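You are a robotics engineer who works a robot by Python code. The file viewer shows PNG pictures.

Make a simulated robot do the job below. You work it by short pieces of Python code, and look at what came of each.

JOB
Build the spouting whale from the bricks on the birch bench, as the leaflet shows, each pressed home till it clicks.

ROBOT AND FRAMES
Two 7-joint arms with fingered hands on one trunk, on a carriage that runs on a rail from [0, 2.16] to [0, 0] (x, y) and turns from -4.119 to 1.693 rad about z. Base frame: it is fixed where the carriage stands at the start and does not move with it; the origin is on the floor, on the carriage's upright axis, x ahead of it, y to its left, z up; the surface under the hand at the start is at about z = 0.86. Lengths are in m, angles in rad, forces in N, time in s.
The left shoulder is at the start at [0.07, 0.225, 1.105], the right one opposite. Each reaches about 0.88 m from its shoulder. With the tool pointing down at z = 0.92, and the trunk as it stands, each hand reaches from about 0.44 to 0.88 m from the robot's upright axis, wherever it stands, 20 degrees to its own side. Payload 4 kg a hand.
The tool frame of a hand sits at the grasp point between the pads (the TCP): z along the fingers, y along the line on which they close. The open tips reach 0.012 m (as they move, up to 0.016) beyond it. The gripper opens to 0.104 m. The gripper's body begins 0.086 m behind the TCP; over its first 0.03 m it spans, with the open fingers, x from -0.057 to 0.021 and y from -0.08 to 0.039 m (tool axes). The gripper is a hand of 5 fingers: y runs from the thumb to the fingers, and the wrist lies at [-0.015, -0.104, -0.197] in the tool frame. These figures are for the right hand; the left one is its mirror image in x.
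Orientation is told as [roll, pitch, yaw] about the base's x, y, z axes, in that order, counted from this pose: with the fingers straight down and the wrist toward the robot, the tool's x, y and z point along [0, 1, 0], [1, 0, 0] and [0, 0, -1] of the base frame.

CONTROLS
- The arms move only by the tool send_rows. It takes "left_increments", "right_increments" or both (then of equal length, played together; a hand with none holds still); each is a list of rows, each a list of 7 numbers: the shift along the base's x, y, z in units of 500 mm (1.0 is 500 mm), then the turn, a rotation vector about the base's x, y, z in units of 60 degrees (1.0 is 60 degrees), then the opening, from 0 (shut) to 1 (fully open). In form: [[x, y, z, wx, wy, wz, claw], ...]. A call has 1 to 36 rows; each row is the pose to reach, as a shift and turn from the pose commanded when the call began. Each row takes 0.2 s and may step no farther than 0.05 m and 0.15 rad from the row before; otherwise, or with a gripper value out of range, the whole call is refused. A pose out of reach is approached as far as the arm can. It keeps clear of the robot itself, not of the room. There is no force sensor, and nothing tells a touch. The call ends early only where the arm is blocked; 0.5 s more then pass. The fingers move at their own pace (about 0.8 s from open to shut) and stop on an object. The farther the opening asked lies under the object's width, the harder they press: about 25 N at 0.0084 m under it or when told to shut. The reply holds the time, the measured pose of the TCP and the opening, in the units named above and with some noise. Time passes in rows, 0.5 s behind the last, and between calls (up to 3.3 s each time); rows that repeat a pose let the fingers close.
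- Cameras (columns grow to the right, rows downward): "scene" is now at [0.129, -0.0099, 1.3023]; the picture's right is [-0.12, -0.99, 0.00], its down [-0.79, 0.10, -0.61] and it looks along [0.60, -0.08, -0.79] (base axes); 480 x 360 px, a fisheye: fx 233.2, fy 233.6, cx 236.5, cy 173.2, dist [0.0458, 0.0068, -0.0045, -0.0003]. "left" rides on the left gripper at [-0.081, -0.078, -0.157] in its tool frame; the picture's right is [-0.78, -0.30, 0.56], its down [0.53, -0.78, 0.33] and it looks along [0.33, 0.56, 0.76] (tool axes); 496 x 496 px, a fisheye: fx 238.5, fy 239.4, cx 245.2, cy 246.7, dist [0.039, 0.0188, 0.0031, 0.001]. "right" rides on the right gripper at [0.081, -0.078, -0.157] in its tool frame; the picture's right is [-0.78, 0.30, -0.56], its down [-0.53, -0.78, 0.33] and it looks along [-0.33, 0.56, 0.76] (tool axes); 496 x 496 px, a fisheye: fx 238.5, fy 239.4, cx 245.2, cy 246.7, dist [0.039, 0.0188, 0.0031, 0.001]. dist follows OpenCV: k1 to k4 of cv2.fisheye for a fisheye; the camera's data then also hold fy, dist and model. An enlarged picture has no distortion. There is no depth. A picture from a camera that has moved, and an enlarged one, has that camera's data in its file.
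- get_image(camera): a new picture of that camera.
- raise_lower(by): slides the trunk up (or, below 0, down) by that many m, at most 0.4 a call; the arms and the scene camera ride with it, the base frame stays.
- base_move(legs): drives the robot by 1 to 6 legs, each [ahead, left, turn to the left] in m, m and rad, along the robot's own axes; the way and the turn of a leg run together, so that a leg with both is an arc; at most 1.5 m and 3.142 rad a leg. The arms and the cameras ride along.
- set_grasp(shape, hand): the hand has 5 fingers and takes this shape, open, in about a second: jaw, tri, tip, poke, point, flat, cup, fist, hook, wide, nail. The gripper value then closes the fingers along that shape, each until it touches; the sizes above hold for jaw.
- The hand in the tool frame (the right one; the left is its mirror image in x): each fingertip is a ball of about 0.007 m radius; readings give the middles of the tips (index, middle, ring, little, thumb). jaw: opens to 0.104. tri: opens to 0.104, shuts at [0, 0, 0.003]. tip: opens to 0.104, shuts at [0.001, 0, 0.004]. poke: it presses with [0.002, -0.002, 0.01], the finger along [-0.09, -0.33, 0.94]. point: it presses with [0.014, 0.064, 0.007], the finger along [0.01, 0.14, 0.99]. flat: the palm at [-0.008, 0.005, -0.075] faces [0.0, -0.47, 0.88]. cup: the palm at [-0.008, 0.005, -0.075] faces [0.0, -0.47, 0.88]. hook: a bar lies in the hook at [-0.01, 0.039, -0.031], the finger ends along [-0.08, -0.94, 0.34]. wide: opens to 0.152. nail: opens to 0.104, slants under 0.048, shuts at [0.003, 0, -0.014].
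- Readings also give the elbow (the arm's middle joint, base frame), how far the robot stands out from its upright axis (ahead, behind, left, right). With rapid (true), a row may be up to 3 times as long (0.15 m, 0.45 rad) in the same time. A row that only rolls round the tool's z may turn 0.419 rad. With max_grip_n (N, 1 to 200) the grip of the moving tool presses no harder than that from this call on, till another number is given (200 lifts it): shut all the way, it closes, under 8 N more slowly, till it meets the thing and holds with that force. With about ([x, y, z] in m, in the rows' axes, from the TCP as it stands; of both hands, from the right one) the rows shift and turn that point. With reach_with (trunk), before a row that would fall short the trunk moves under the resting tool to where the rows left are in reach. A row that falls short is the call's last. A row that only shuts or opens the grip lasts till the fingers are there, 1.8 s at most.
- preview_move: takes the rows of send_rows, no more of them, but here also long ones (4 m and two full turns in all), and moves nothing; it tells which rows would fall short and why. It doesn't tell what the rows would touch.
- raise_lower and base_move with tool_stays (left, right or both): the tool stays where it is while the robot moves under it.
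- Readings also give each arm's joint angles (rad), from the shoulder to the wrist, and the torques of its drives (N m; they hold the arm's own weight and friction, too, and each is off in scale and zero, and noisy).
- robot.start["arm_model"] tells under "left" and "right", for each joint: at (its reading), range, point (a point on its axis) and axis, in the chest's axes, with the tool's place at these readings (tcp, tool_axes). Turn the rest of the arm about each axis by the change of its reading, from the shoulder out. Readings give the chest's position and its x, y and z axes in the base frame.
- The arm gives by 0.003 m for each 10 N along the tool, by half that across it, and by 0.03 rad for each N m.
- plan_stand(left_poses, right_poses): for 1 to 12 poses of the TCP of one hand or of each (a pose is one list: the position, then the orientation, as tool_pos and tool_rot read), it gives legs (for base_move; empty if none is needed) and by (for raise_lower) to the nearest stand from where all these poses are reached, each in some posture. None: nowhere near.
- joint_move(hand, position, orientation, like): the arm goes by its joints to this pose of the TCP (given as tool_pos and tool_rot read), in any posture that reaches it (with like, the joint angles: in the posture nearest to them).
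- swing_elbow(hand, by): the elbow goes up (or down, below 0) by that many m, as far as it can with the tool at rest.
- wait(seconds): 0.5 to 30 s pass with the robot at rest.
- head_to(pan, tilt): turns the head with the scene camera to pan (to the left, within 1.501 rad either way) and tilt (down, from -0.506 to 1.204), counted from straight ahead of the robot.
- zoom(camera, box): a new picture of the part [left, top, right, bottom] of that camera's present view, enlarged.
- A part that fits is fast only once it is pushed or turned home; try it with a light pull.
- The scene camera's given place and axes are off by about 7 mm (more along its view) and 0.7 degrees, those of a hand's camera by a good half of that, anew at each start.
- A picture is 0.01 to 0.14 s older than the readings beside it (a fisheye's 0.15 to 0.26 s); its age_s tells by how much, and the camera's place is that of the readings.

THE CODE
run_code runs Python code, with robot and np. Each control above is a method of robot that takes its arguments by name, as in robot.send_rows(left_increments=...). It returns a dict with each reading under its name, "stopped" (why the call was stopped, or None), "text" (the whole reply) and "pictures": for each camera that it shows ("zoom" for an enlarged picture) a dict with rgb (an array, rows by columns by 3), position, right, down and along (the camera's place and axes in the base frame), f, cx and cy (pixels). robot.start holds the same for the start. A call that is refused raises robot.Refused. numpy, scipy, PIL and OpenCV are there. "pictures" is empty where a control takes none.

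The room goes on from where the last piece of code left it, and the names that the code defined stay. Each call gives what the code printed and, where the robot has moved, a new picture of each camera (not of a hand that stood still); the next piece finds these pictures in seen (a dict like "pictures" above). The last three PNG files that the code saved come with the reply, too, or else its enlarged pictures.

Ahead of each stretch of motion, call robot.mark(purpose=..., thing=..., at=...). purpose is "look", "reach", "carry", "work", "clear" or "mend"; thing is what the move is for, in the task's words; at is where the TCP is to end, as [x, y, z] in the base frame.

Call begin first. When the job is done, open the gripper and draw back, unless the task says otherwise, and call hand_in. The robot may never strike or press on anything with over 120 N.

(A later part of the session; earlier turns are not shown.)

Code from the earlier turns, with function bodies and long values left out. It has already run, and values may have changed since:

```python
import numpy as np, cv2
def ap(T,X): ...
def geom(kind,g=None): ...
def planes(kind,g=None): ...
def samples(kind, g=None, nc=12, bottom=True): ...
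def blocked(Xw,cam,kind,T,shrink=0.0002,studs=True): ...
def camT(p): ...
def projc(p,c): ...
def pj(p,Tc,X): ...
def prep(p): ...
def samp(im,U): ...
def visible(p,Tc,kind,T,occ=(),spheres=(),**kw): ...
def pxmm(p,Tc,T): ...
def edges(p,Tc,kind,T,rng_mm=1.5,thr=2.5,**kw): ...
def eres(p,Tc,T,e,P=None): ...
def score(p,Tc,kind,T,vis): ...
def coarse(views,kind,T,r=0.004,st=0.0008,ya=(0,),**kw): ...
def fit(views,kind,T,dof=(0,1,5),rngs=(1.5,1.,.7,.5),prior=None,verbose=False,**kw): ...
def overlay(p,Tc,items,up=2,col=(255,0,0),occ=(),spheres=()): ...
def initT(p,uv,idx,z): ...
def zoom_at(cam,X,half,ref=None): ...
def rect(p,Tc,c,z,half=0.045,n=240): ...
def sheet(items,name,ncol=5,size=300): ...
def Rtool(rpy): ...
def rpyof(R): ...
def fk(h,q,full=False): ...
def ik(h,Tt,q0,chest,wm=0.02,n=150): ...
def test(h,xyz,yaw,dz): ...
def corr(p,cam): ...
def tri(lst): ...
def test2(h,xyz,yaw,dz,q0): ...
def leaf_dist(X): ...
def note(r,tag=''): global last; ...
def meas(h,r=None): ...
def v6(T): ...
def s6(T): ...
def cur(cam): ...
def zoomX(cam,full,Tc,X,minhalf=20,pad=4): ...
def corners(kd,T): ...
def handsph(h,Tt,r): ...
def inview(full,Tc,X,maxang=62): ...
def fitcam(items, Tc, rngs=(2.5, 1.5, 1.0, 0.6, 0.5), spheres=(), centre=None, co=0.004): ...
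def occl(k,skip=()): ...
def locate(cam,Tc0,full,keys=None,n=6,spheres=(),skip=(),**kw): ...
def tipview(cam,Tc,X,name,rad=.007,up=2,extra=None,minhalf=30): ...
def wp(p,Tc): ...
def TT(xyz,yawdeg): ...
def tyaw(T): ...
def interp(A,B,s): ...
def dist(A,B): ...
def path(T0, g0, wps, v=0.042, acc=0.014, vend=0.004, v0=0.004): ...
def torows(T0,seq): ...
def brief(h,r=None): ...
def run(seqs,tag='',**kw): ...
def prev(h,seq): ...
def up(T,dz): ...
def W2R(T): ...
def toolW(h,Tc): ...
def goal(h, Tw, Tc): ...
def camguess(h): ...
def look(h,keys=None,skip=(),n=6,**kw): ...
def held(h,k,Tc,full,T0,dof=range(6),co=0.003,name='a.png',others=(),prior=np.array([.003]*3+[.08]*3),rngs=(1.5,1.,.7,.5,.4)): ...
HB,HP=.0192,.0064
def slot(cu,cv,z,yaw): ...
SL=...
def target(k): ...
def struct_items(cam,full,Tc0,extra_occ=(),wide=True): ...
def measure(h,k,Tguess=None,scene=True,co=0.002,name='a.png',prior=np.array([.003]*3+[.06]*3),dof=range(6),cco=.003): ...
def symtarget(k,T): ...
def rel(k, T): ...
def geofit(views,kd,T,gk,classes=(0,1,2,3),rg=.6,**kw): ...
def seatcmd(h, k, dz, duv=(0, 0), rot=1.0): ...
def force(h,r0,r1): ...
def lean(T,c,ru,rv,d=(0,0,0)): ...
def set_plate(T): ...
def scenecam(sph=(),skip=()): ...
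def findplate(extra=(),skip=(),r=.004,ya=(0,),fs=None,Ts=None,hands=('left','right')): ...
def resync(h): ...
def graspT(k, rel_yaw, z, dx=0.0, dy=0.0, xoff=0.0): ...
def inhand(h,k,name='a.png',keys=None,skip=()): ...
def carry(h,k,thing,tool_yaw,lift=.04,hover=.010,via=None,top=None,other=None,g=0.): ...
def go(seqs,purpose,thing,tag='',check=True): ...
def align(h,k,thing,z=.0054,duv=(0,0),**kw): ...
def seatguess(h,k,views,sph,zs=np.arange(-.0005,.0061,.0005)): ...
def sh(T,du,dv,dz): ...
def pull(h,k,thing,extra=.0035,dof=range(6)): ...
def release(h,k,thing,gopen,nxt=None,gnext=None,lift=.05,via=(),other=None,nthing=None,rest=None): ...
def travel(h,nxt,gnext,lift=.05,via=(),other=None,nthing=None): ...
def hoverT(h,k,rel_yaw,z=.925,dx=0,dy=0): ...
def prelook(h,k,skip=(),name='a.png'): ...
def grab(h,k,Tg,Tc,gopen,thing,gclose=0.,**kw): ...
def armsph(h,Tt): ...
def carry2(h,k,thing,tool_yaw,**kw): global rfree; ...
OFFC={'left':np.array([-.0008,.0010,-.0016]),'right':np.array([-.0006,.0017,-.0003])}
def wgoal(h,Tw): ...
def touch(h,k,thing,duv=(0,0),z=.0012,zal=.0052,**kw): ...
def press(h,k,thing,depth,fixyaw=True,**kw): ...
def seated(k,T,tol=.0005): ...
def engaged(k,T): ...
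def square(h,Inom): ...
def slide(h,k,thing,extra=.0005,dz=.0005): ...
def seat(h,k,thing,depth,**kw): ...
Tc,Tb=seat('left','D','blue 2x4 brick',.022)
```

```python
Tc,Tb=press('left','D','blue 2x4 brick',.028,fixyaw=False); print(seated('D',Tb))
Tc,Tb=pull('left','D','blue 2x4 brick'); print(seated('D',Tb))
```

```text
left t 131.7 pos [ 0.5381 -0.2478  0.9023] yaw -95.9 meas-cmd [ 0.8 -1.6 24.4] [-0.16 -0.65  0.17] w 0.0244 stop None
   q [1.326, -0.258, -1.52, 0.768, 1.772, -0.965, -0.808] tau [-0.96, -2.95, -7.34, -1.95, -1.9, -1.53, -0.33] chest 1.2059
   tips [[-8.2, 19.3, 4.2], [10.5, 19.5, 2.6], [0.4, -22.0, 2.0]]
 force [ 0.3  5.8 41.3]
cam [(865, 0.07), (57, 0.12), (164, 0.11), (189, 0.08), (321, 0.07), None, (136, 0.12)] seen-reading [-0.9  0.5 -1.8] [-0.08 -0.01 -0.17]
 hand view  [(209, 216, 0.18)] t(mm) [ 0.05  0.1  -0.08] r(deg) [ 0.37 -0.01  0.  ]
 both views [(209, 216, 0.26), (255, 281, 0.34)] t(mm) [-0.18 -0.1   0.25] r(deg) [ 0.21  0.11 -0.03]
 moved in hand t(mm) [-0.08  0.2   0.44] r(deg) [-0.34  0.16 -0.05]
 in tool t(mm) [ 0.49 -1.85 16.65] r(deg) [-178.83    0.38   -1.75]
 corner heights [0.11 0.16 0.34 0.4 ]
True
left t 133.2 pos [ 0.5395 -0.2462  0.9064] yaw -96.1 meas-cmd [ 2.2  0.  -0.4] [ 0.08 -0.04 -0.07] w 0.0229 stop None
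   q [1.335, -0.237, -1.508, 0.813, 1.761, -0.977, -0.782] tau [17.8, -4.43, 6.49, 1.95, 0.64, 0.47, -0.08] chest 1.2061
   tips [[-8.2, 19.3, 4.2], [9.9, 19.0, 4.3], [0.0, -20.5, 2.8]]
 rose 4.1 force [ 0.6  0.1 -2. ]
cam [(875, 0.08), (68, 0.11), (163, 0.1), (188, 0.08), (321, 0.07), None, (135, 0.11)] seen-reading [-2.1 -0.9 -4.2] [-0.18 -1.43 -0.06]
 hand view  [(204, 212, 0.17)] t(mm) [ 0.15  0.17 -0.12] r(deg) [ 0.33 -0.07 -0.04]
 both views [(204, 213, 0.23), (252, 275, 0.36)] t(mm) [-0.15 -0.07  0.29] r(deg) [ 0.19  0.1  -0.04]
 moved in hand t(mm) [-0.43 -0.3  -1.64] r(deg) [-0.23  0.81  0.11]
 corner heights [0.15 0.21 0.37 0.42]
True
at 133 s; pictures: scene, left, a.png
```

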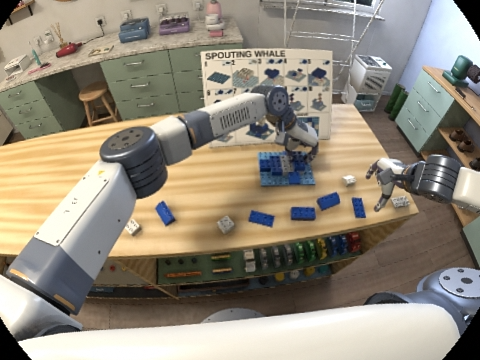

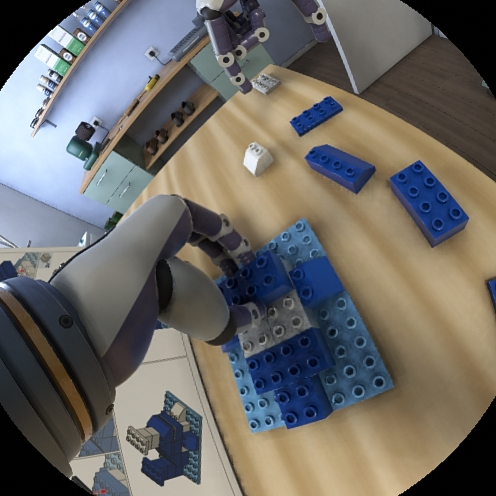

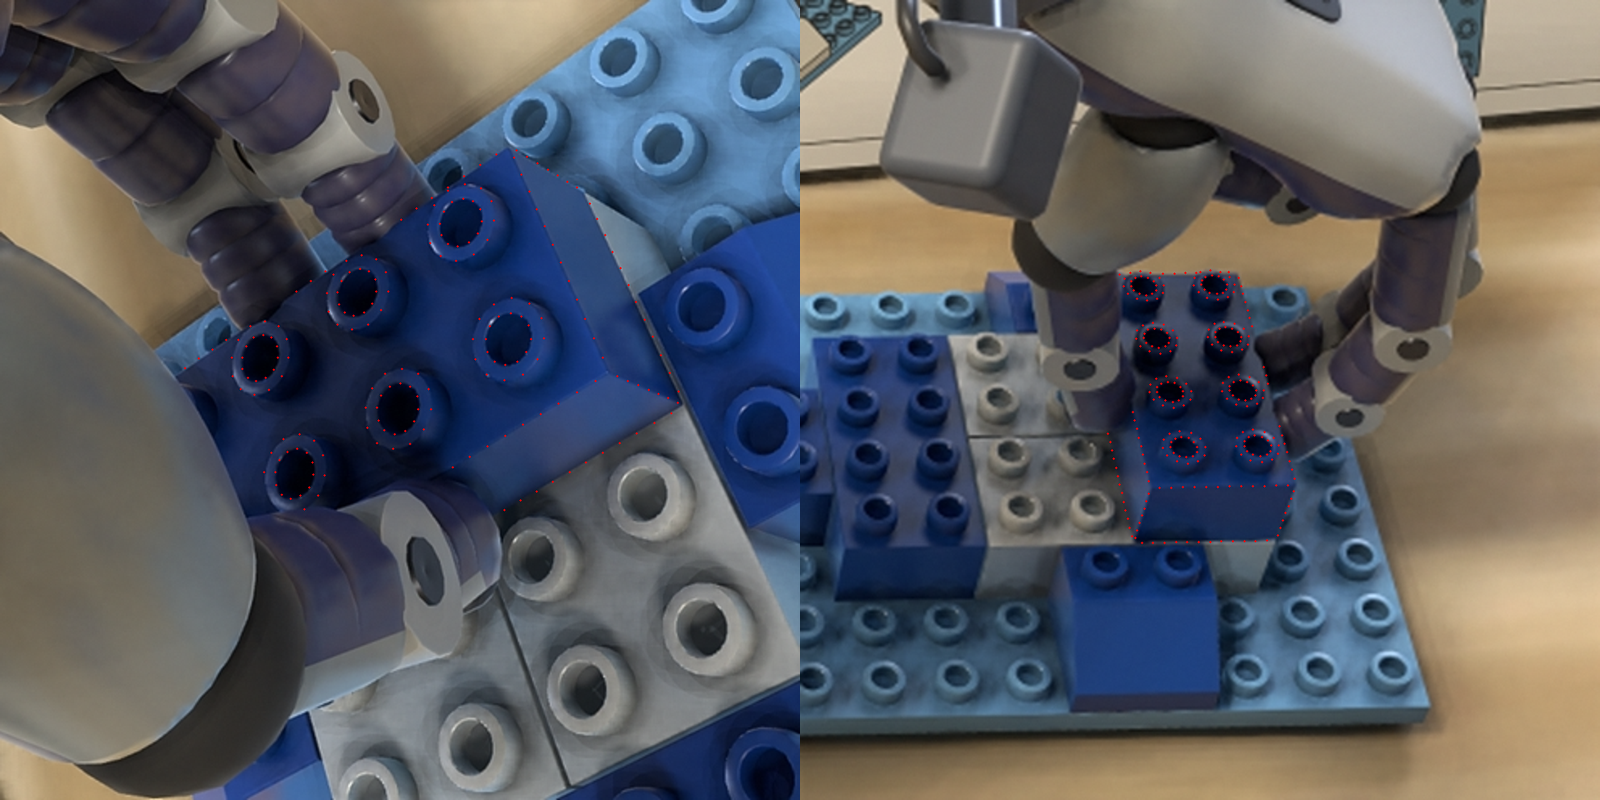

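```python
release('left','D','blue 2x4 brick',.44,hoverT('left','M',0),.76,lift=.045,nthing='blue 2x4 brick')
p,Ts=findplate(r=.005,ya=(-1,0,1))
Tc=prelook('left','M',name='b.png')
```

```text
left t 134.9 pos [ 0.5391 -0.2466  0.903 ] yaw -96.1 meas-cmd [ 1.8 -0.4 -0.3] [ 0.08 -0.04 -0.07] w 0.0466 stop None
   q [1.33, -0.241, -1.508, 0.805, 1.759, -0.977, -0.787] tau [16.53, -4.88, 5.84, 1.39, 0.56, 0.4, 0.0] chest 1.2061
   tips [[-9.0, 29.7, 4.1], [8.5, 30.5, 3.4], [0.5, -30.7, 3.0]]
left t 137.1 pos [ 0.3833 -0.2222  0.9251] yaw -100.5 meas-cmd [ 1.4 -0.9 -1.4] [ 0.08 -0.19  0.03] w 0.0784 stop None
   q [1.388, -0.021, -1.625, 1.564, 1.508, -0.887, -0.208] tau [14.36, -3.41, 8.31, 1.02, 0.25, 0.52, -0.14] chest 1.2058
   tips [[-9.1, 45.7, 4.5], [8.3, 45.1, 4.2], [0.1, -47.8, 2.9]]
plate moved t(mm) [-1.47  0.63  0.  ] r(deg) [0.   0.   0.12] [(116, 116, 0.26)] [ 0.5423 -0.2128  0.858 ] -95.67
cam {'L': (309, np.float64(0.05)), 'M': (319, np.float64(0.05)), 'N': (123, np.float64(0.13)), 'S': (191, np.float64(0.04)), 'T': (300, np.float64(0.05))}
  seen-reading [-0.9  1.1 -0.9] [-0.06  0.03 -0.13]  seen-cmd [ 0.6  0.4 -2.1]
 part M [(319, 324, 0.28)] t(mm) [ 0.02 -0.05  0.  ] r(deg) [ 0.    0.   -0.03]
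at 138 s; pictures: scene, left, b.png
```

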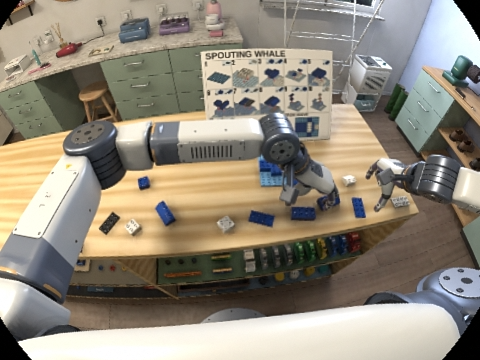

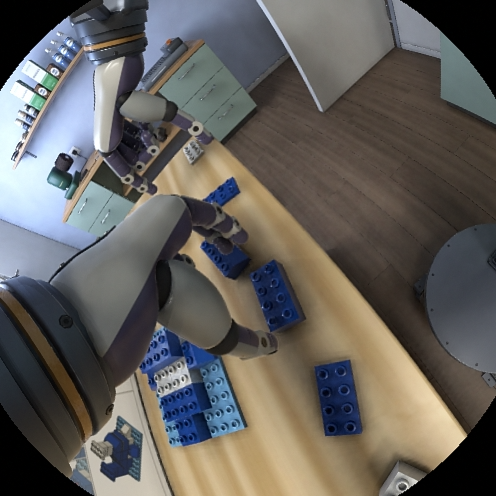

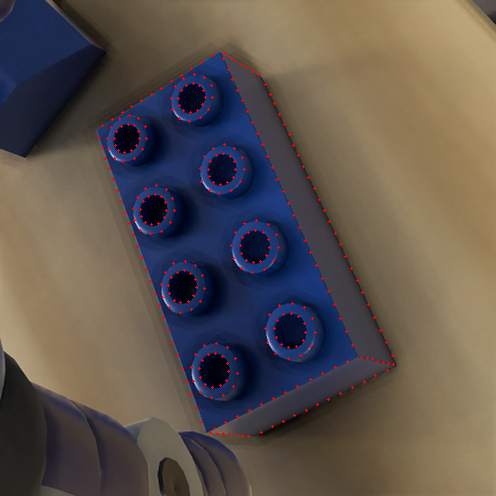

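```python
grab('left','M',graspT('M',0,.0215,dx=.001,xoff=.0002),Tc,.76,'blue 2x4 brick')
inhand('left','M',name='b.png')
if .05<last['left_gripper_width']<.066:
    carry2('left','M','blue 2x4 brick',-6,lift=.062,hover=.009,duv=(-.0038,0))
    Tc,Tb=measure('left','M')
```

```text
left t 140.0 pos [ 0.3824 -0.2223  0.8808] yaw -100.5 meas-cmd [ 1.6  0.1 -0.8] [ 0.1  -0.35 -0.03] w 0.0569 stop None
   q [1.309, -0.03, -1.67, 1.517, 1.457, -0.838, -0.243] tau [14.13, -4.39, 7.98, 1.69, 0.18, 0.68, -0.05] chest 1.2058
   tips [[-9.3, 35.8, 4.3], [8.4, 36.4, 4.1], [-0.7, -36.5, 2.7]]
cam {'L': (309, np.float64(0.06)), 'PL': (381, np.float64(0.08)), 'S': (193, np.float64(0.04)), 'T': (300, np.float64(0.05))}
  seen-reading [-0.5  0.2 -0.8] [-0.08  0.02 -0.11]  seen-cmd [ 1.1  0.3 -1.6]
held M [(262, 271, 0.19)] pos [ 0.3817 -0.2202  0.8582] rpy [  -0.11    0.   -100.24]
 in tool t(mm) [-0.68 -1.83 21.81] r(deg) [127.53 126.73   0.28]  moved t(mm) [-0.78 -0.31  0.23] r(deg) [-0.11  0.    0.32]
hover [ 0.5446 -0.2089  0.9159] [ 0.3  0.  -6. ]
left t 144.1 pos [ 0.5448 -0.2106  0.9142] yaw -6.1 meas-cmd [ 0.2 -1.7 -1.7] [ 0.   -0.09 -0.04] w 0.0519 stop None
   q [1.354, -0.223, -1.616, 1.227, 0.728, -1.393, 1.436] tau [15.46, -3.91, 6.28, 0.34, -0.77, 0.03, -0.02] chest 1.2091
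   tips [[-9.3, 35.8, 4.3], [8.6, 36.3, 3.4], [-0.7, -36.5, 2.7]]
cam [(892, 0.1), (45, 0.08), (76, 0.06), None, (31, 0.1), (52, 0.11), (141, 0.09), (319, 0.05)] seen-reading [-0.2  2.2  0.1] [ 0.03  0.07 -0.  ]
 hand view  [(257, 272, 0.18)] t(mm) [-4.43  1.54  8.74] r(deg) [ 0.29  0.47 -0.34]
 both views [(257, 272, 0.2), (76, 81, 0.31)] t(mm) [-4.36  1.45  8.85] r(deg) [ 0.22  0.43 -0.3 ]
 moved in hand t(mm) [1.34 0.09 0.27] r(deg) [ 0.4  -0.21 -0.26]
at 145 s; pictures: scene, left, b.png, a.png
```

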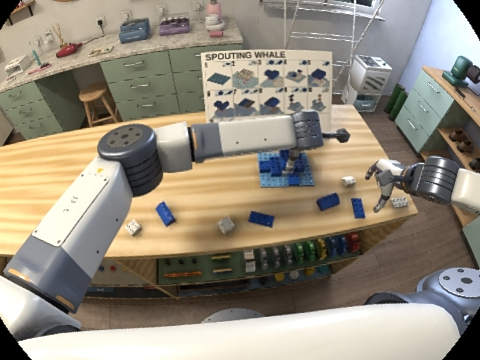

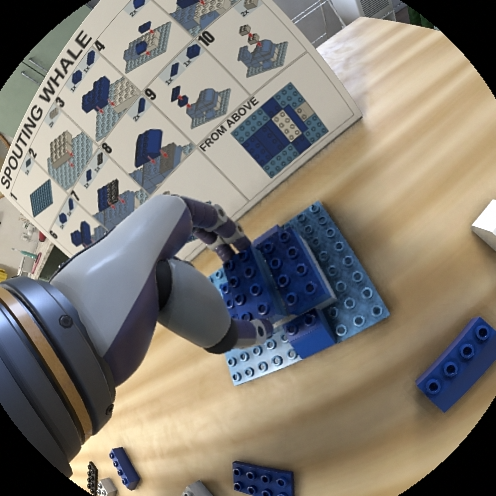

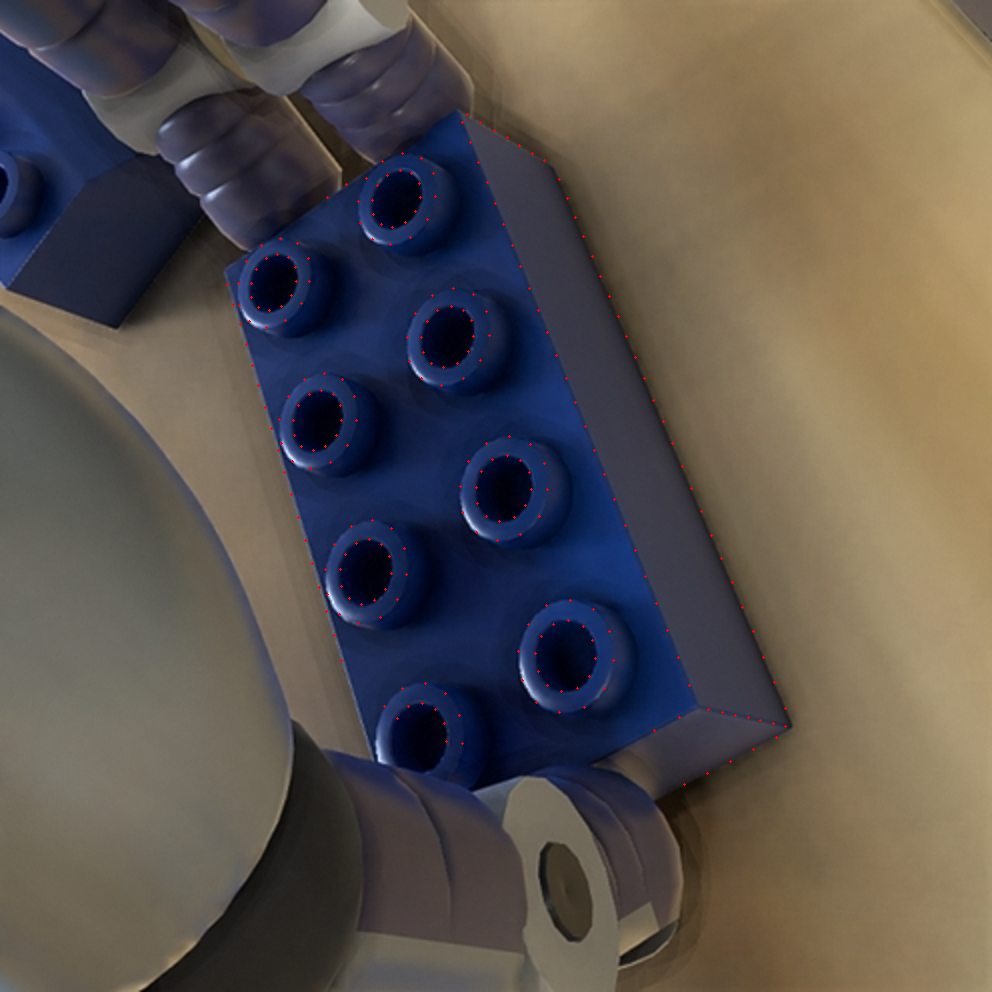

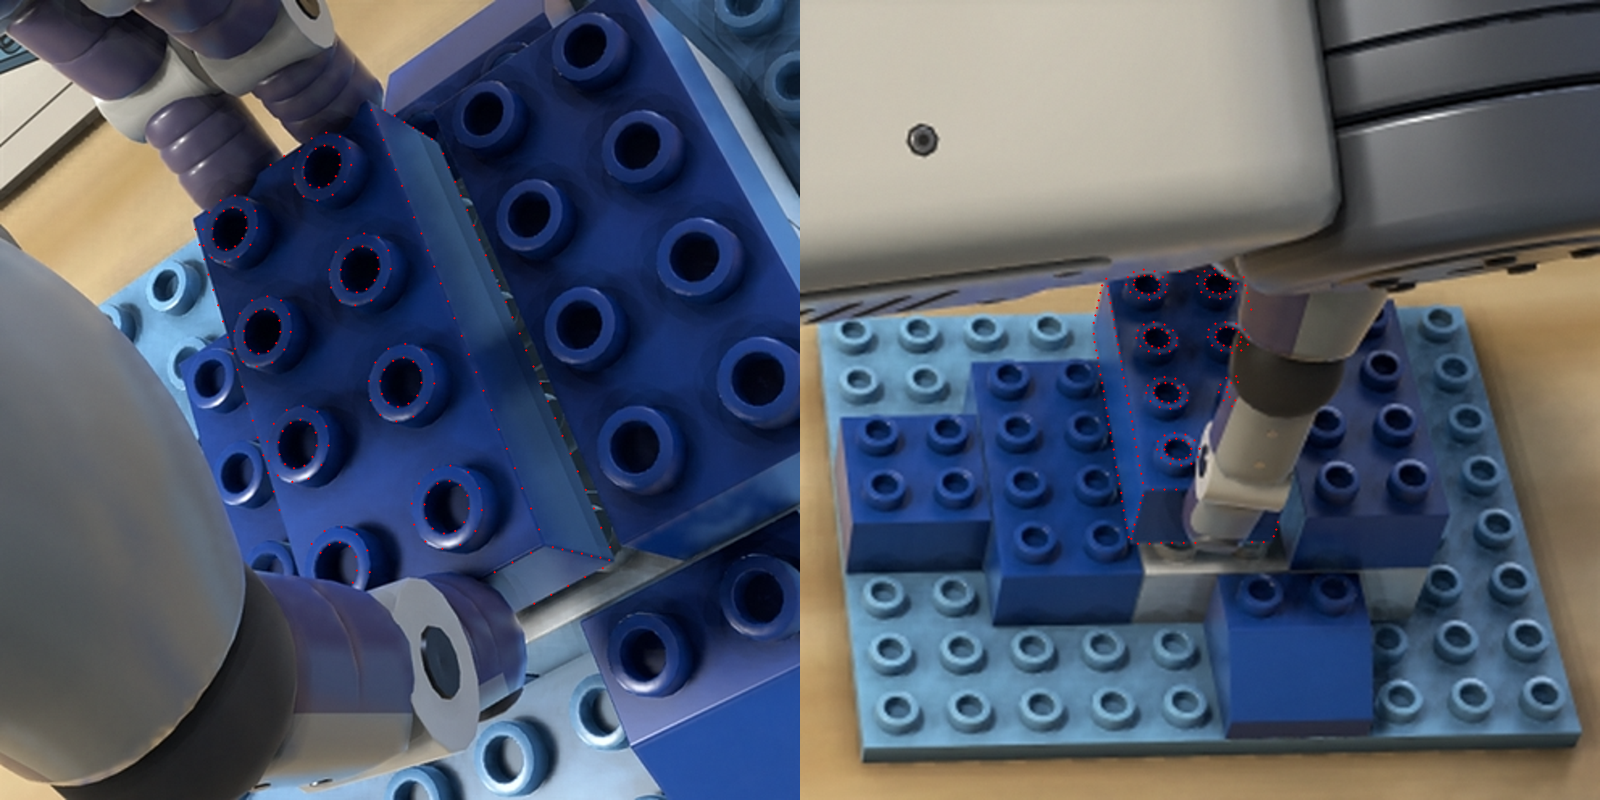

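```python
Tc,Tb=seat('left','M','blue 2x4 brick',.025,zal=.006)
```

```text
left t 145.7 pos [ 0.5441 -0.2129  0.9098] yaw -5.6 meas-cmd [1.3 0.1 1.5] [-0.01  0.1   0.12] w 0.0519 stop None
   q [1.34, -0.234, -1.614, 1.211, 0.724, -1.386, 1.443] tau [14.03, -4.47, 4.88, 0.89, -0.29, 0.05, -0.11] chest 1.2092
   tips [[-9.3, 35.8, 4.3], [8.8, 35.8, 2.8], [-0.7, -36.5, 2.7]]
 force [0.5 0.3 4.3]
cam [(885, 0.09), (38, 0.08), (65, 0.07), None, (19, 0.1), (42, 0.14), (141, 0.1), (312, 0.05)] seen-reading [-1.2  0.6 -1.3] [-0.05  0.12 -0.08]
 hand view  [(221, 242, 0.19)] t(mm) [ 0.02 -0.06  3.31] r(deg) [-0.06  0.03  0.  ]
 both views [(220, 241, 0.19), (70, 73, 0.29)] t(mm) [ 0.13 -0.18  3.49] r(deg) [-0.15 -0.03  0.04]
 moved in hand t(mm) [-0.07  0.02  0.27] r(deg) [ 0.07 -0.03 -0.04]
left t 147.9 pos [ 0.5447 -0.2132  0.9003] yaw -5.7 meas-cmd [ 1.9 -0.2 18.2] [-0.62 -0.3   0.09] w 0.0521 stop None
   q [1.292, -0.236, -1.58, 1.194, 0.661, -1.386, 1.421] tau [0.07, -2.15, -3.08, -1.19, 2.98, -0.65, -0.41] chest 1.2062
   tips [[-8.3, 35.7, 4.3], [9.4, 35.4, 1.3], [1.0, -38.0, 3.4]]
 force [ 2.5  1.5 32.6]
cam [(865, 0.1), (38, 0.07), (62, 0.04), None, (22, 0.11), (32, 0.16), (137, 0.09), (316, 0.04)] seen-reading [-1.1  0.2 -0.6] [0.02 0.   0.02]
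 hand view  [(219, 231, 0.21)] t(mm) [-0.37  0.47 -0.82] r(deg) [ 0.24 -0.11 -0.13]
 both views [(223, 236, 0.27), (48, 52, 0.4)] t(mm) [ 0.18 -0.14 -0.01] r(deg) [-0.22 -0.42  0.07]
 moved in hand t(mm) [-0.91  0.67  5.21] r(deg) [ 0.1   0.59 -0.01]
 in tool t(mm) [ 0.09 -1.5  16.07] r(deg) [-127.02 -126.91   -0.03]
 corner heights [ 0.23 -0.   -0.01 -0.24]
SEATED True
at 148 s; pictures: scene, left, a.png
```

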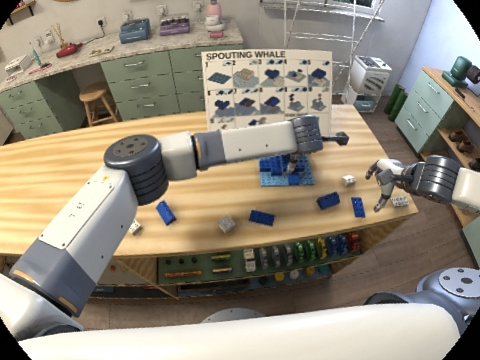

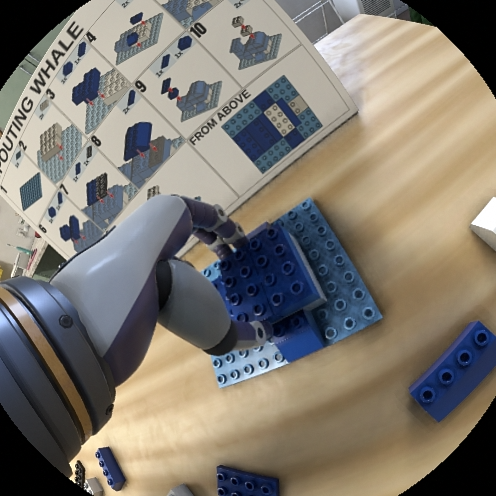

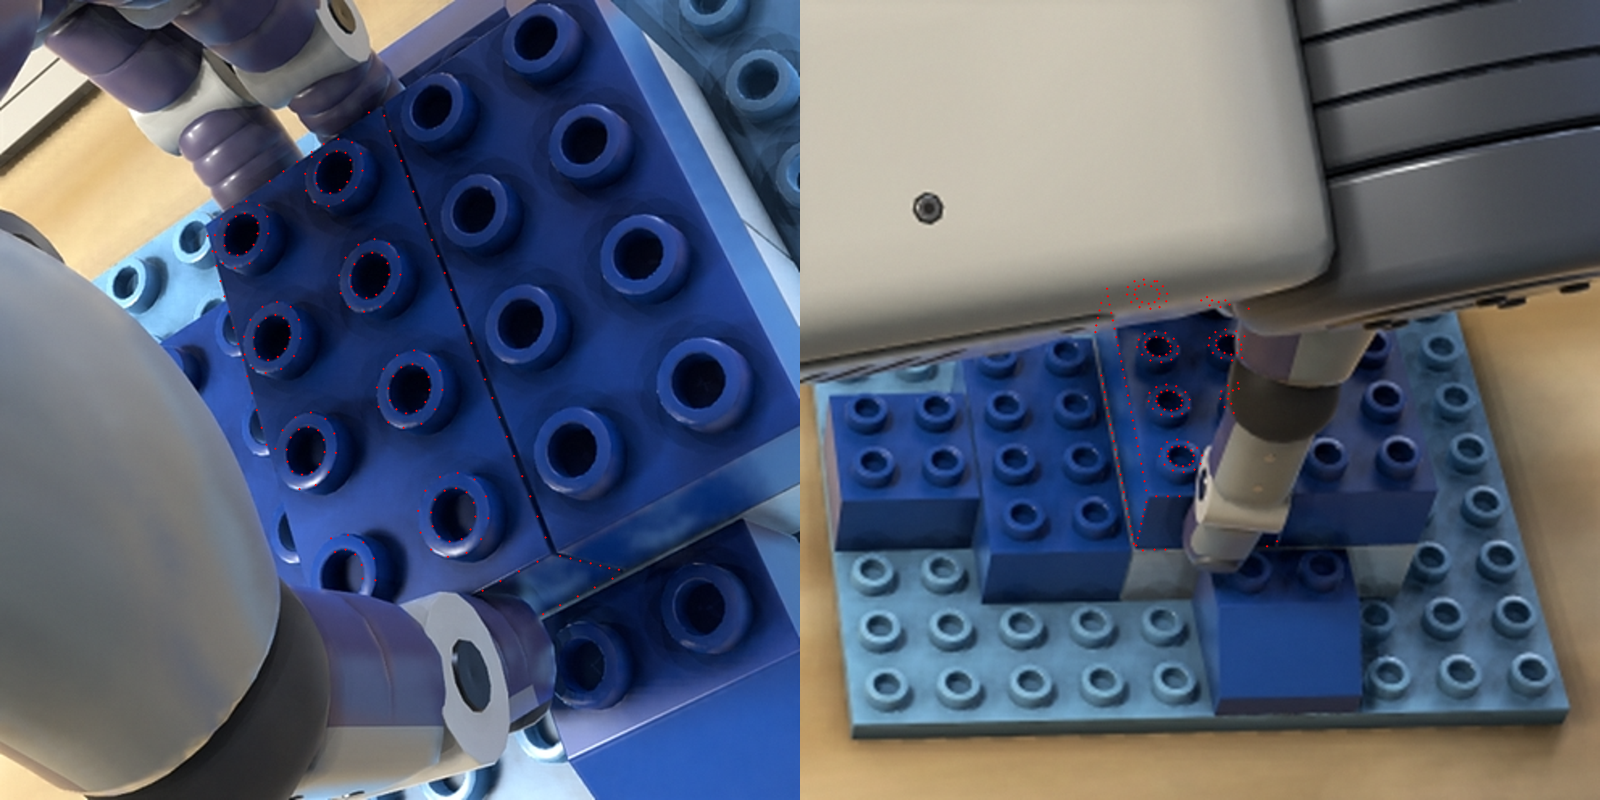

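```python
Tc,Tb=pull('left','M','blue 2x4 brick')
if seated('M',Tb):
    release('left','M','blue 2x4 brick',.76,hoverT('left','E',180,dy=.002),.78,lift=.05,nthing='blue 2x4 slope')
    p,Ts=findplate(r=.005,ya=(-1,0,1))
    Tc=prelook('left','E',name='b.png')
```

```text
left t 149.2 pos [ 0.544  -0.2136  0.9037] yaw -5.6 meas-cmd [ 1.2 -0.6 -1.1] [0.01 0.27 0.15] w 0.0515 stop None
   q [1.299, -0.236, -1.569, 1.206, 0.672, -1.408, 1.412] tau [16.13, -5.49, 7.13, 1.52, -0.69, 0.11, -0.07] chest 1.2057
   tips [[-8.3, 35.7, 4.3], [8.5, 35.0, 3.2], [1.0, -38.0, 3.4]]
 rose 3.4 force [ 1.2  0.4 -1.7]
cam [(876, 0.1), (38, 0.1), (64, 0.06), None, (35, 0.15), (33, 0.13), (142, 0.11), (320, 0.05)] seen-reading [-0.4  0.8 -2.5] [ 0.17 -0.79  0.08]
 hand view  [(220, 233, 0.18)] t(mm) [-0.4   0.42 -0.77] r(deg) [ 0.15 -0.04 -0.09]
 both views [(220, 233, 0.22), (48, 53, 0.87)] t(mm) [-0.19  0.12 -0.4 ] r(deg) [-0.11 -0.07  0.05]
 moved in hand t(mm) [ 0.28 -0.09 -1.95] r(deg) [-0.45  0.04 -0.14]
 corner heights [-0.32 -0.36 -0.45 -0.49]
left t 150.7 pos [ 0.5441 -0.2131  0.8999] yaw -5.6 meas-cmd [ 1.3 -0.1 -1.4] [0.01 0.27 0.15] w 0.0787 stop None
   q [1.293, -0.234, -1.573, 1.206, 0.667, -1.407, 1.414] tau [16.11, -5.37, 6.78, 1.6, -0.77, 0.03, -0.03] chest 1.2058
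   tips [[-8.4, 47.0, 4.8], [8.9, 46.3, 4.4], [0.1, -47.9, 3.3]]
left t 153.9 pos [0.4315 0.1399 0.9271] yaw 30.1 meas-cmd [ 1.8 -1.3  0.6] [ 0.26 -0.11 -0.14] w 0.0792 stop None
   q [1.459, 0.654, -1.768, 2.314, 0.801, -1.827, 2.175] tau [12.86, -1.54, 5.89, 1.19, -0.48, -0.59, -0.14] chest 1.2073
   tips [[-8.4, 47.0, 4.8], [8.9, 46.3, 4.4], [0.1, -47.9, 3.3]]
plate moved t(mm) [-0.06 -1.97  0.  ] r(deg) [ 0.   0.  -0.1] [(1058, 1068, 0.22)] [ 0.5404 -0.2125  0.858 ] -95.77
cam {'K': (188, np.float64(0.06)), 'E': (234, np.float64(0.08)), 'C': (121, np.float64(0.04)), 'A': (169, np.float64(0.07))}
  seen-reading [-2.6  1.8 -0.9] [-0.01 -0.04 -0.09]  seen-cmd [-0.7  0.4 -0.3]
 part E [(234, 249, 0.37)] t(mm) [ 0.02 -0.03  0.  ] r(deg) [0.   0.   0.05]
at 154 s; pictures: scene, left, a.png, b.png
```

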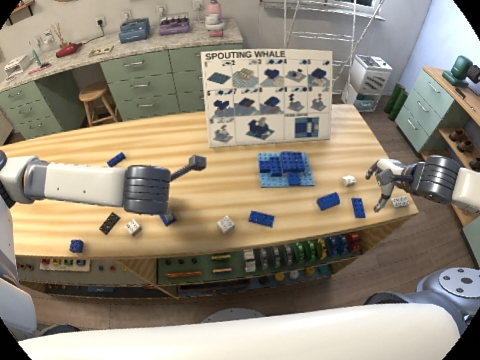

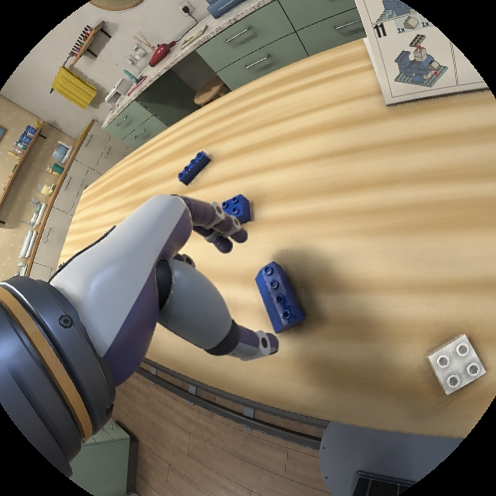

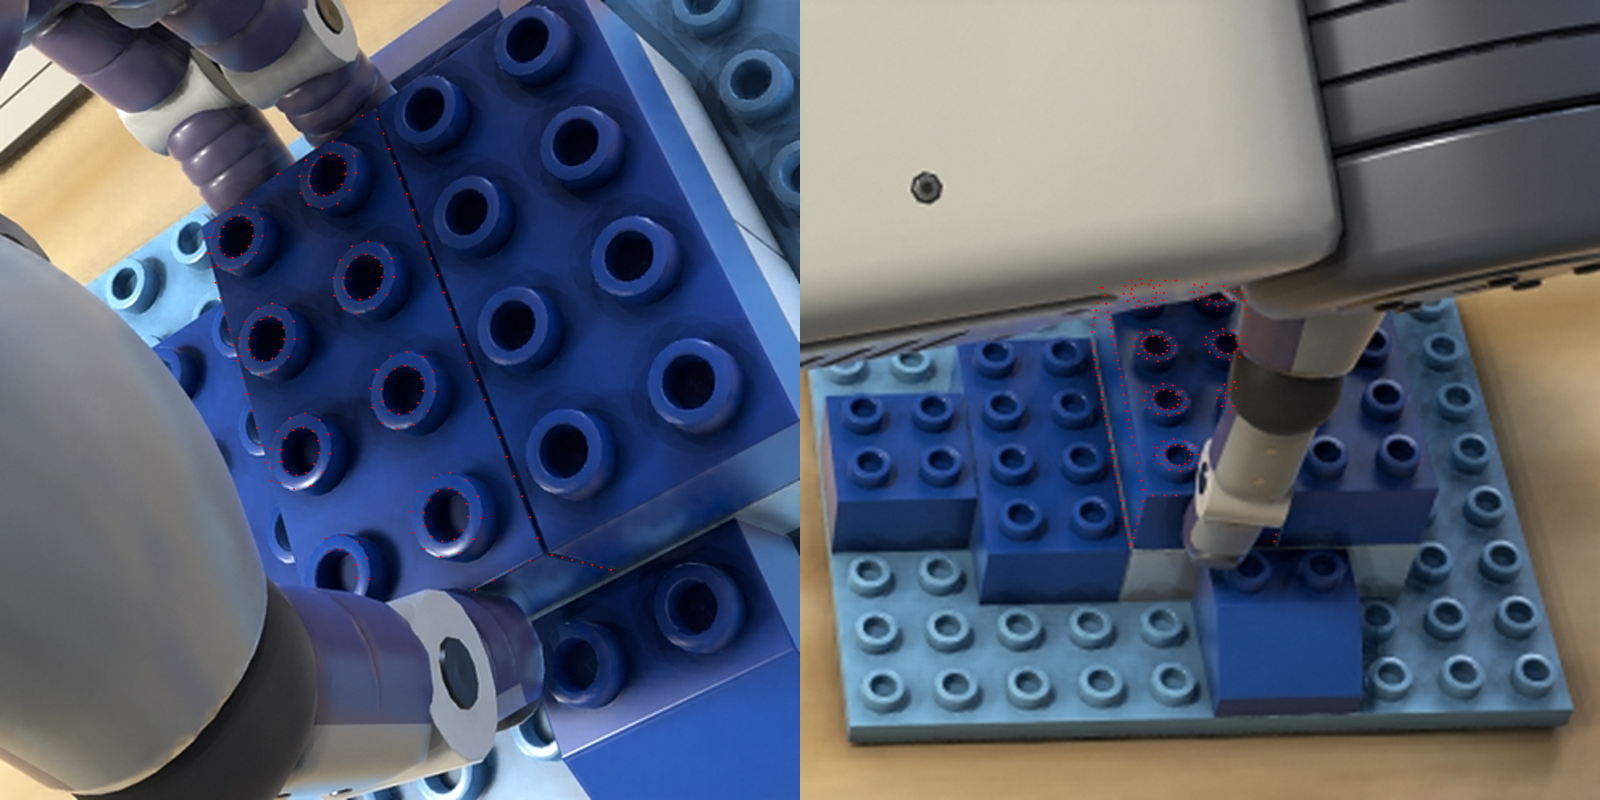

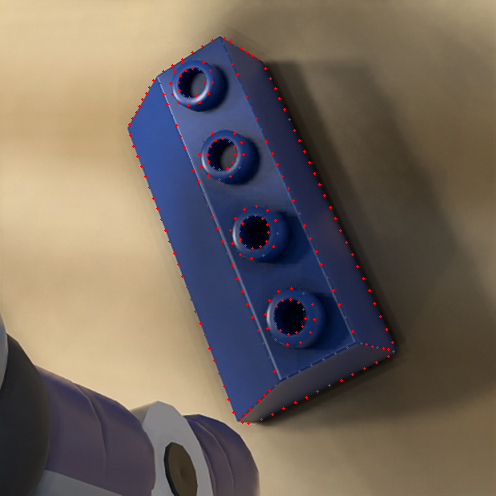

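```python
grab('left','E',graspT('E',180,.0155,dx=-.002,dy=.002,xoff=0),Tc,.78,'blue 2x4 slope')
inhand('left','E',name='b.png')
```

```text
left t 157.4 pos [0.4323 0.14   0.8735] yaw 30.5 meas-cmd [ 0.2 -2.1 -0.3] [ 0.1  -0.11 -0.02] w 0.0533 stop None
   q [1.361, 0.642, -1.855, 2.243, 0.658, -1.751, 2.206] tau [12.86, -1.11, 5.83, 1.78, -0.52, -0.53, -0.08] chest 1.2085
   tips [[-8.1, 37.3, 4.3], [9.5, 36.1, 3.6], [0.2, -36.2, 2.4]]
cam {'K': (185, np.float64(0.04)), 'C': (116, np.float64(0.05)), 'A': (174, np.float64(0.07))}
  seen-reading [-1.   2.5 -0.8] [-0.04 -0.11 -0.01]  seen-cmd [-0.8  0.4 -1.1]
held E [(189, 210, 0.2)] pos [0.4309 0.1447 0.8585] rpy [  -0.47    0.18 -149.82]
 in tool t(mm) [ 2.15  0.83 14.22] r(deg) [ 127.15 -126.52   -0.51]  moved t(mm) [-2.69 -0.16  0.51] r(deg) [-0.47  0.18 -0.08]
at 157 s; pictures: scene, left, b.png
```

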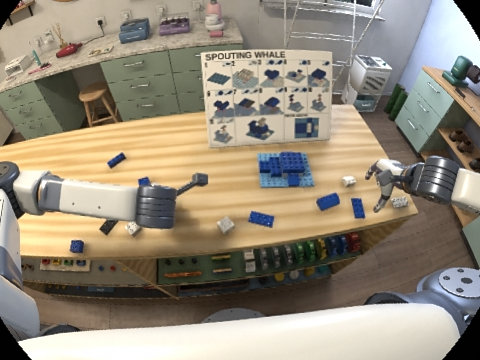

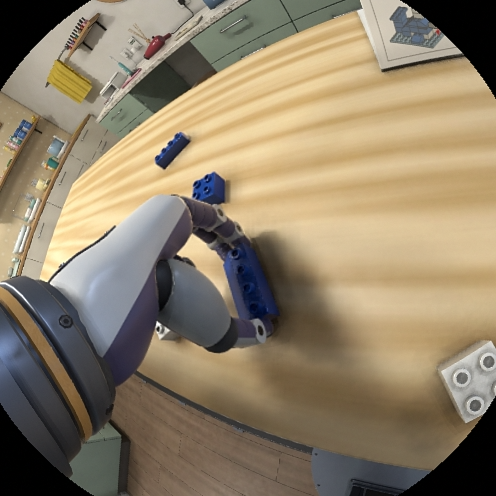

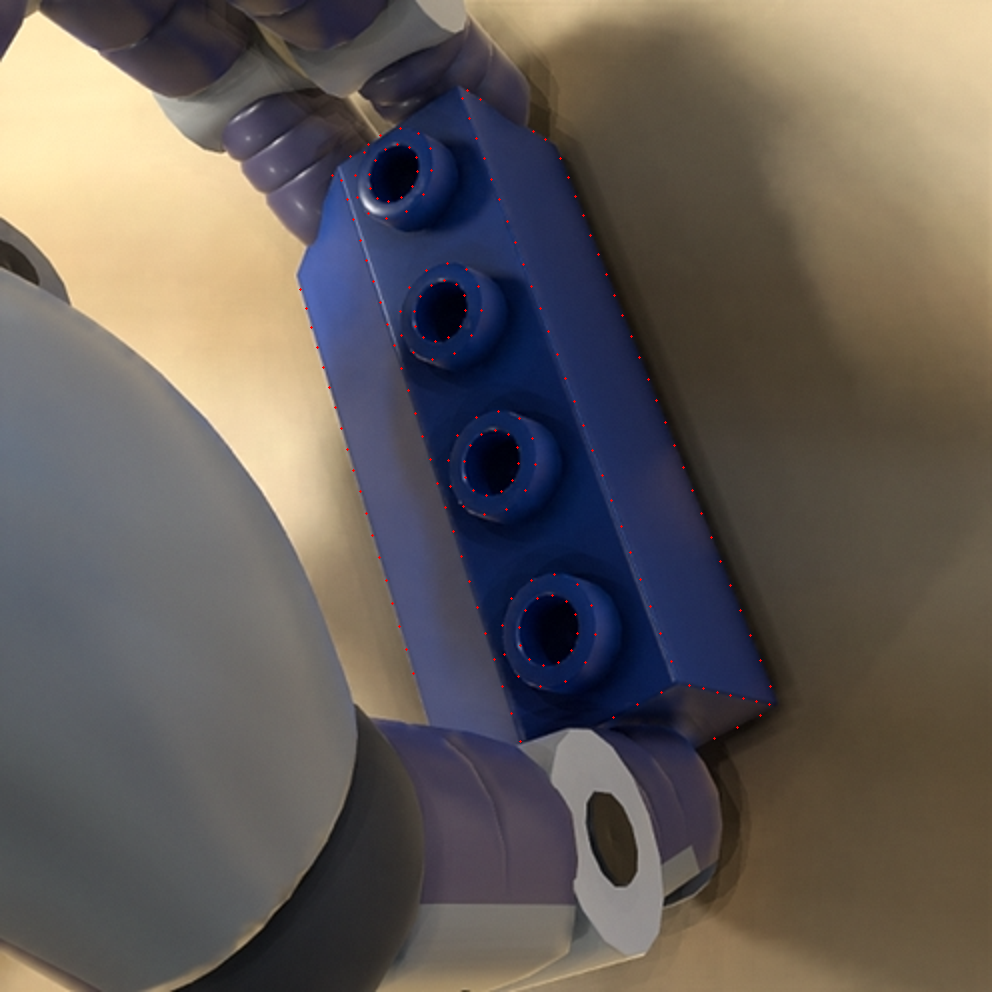

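```python
OFFC['left']=np.array([0,.0003,-.0013])
carry2('left','E','blue 2x4 slope',-6,lift=.058,hover=.009,duv=(-.0038,0))
Tc,Tb=measure('left','E',name='b.png')
v=v6(rel('E',Tb))*1000
if abs(v[0]+3.8)<2.5 and abs(v[1])<3 and 6<v[2]<12: Tc,Tb=seat('left','E','blue 2x4 slope',.025,zal=.006)
```

```text
hover [ 0.543  -0.1791  0.9082] [-0.7  0.2 -5.5]
left t 160.4 pos [ 0.5427 -0.1813  0.9078] yaw -5.6 meas-cmd [-0.3 -2.2 -0.4] [ 0.13  0.29 -0.07] w 0.0525 stop None
   q [1.363, -0.126, -1.634, 1.349, 0.742, -1.393, 1.48] tau [15.8, -3.38, 6.35, 1.13, -0.75, 0.09, -0.03] chest 1.2045
   tips [[-8.1, 37.3, 4.3], [9.5, 36.1, 3.6], [0.2, -36.2, 2.4]]
cam [(898, 0.09), None, (50, 0.02), (11, 0.2), (31, 0.1), (54, 0.06), (137, 0.08), (296, 0.05), (289, 0.04)] seen-reading [-0.5  2.1 -1.5] [ 0.02  0.09 -0.09]
 hand view  [(170, 182, 0.21)] t(mm) [-3.78 -0.87  8.03] r(deg) [-0.18  0.15  0.04]
 both views [(169, 183, 0.22), (30, 45, 0.43)] t(mm) [-3.57 -1.14  8.34] r(deg) [-0.37  0.03  0.18]
 moved in hand t(mm) [ 0.25 -0.11  0.01] r(deg) [-0.03 -0.09  0.34]
left t 162.0 pos [ 0.5438 -0.182   0.9026] yaw -5.6 meas-cmd [0.1 0.8 1.6] [-0.09  0.04  0.05] w 0.0526 stop None
   q [1.353, -0.134, -1.641, 1.337, 0.723, -1.382, 1.487] tau [13.99, -3.53, 5.11, 0.05, -0.33, -0.18, -0.18] chest 1.2046
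   tips [[-9.1, 36.6, 4.3], [9.5, 36.1, 3.6], [1.0, -36.1, 2.9]]
 force [-0.4 -0.4  4.1]
cam [(885, 0.09), (38, 0.2), (80, 0.1), (24, 0.08), (20, 0.07), (48, 0.04), (136, 0.08), (322, 0.05), (284, 0.06)] seen-reading [-1.3 -0.8 -1.3] [0.08 0.07 0.3 ]
 hand view  [(173, 180, 0.16)] t(mm) [-0.21 -0.16  3.46] r(deg) [ 0.02  0.88 -0.04]
 both views [(173, 180, 0.16), (36, 39, 0.71)] t(mm) [-0.25 -0.12  3.37] r(deg) [ 0.05  0.85 -0.04]
 moved in hand t(mm) [-0.14 -0.37 -0.08] r(deg) [-0.87 -0.11 -0.67]
left t 164.2 pos [ 0.5455 -0.1841  0.8836] yaw -5.6 meas-cmd [ 1.8 -1.3  8.8] [-0.06 -0.25  0.08] w 0.0505 stop None
   q [1.278, -0.138, -1.614, 1.307, 0.642, -1.375, 1.463] tau [8.8, -2.9, 1.81, 0.45, 0.96, -0.02, -0.17] chest 1.2067
   tips [[-8.6, 35.2, 4.5], [9.5, 34.6, 2.9], [2.2, -33.4, 3.4]]
 force [ 0.1  2.1 16.3]
cam [(833, 0.08), (38, 0.26), (80, 0.06), (2, 0.08), (14, 0.34), (38, 0.08), (135, 0.08), (313, 0.06), (281, 0.04)] seen-reading [-2.5  1.3 -0.6] [-0.13 -0.05  0.35]
 hand view  [(160, 167, 0.19)] t(mm) [-0.62  0.45 -0.55] r(deg) [ 0.22  0.86 -0.3 ]
 both views [(165, 172, 0.27), (11, 12, 0.6)] t(mm) [-0.25 -0.02 -0.04] r(deg) [-0.08  0.66 -0.09]
 moved in hand t(mm) [ 0.36 -0.14 14.87] r(deg) [ 0.05 -0.56 -0.04]
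 in tool t(mm) [ 2.37  0.35 -0.58] r(deg) [ 127.48 -126.06   -2.29]
 corner heights [ 0.1  -0.27  0.18 -0.18]
SEATED True
at 164 s; pictures: scene, left, b.png, a.png
```

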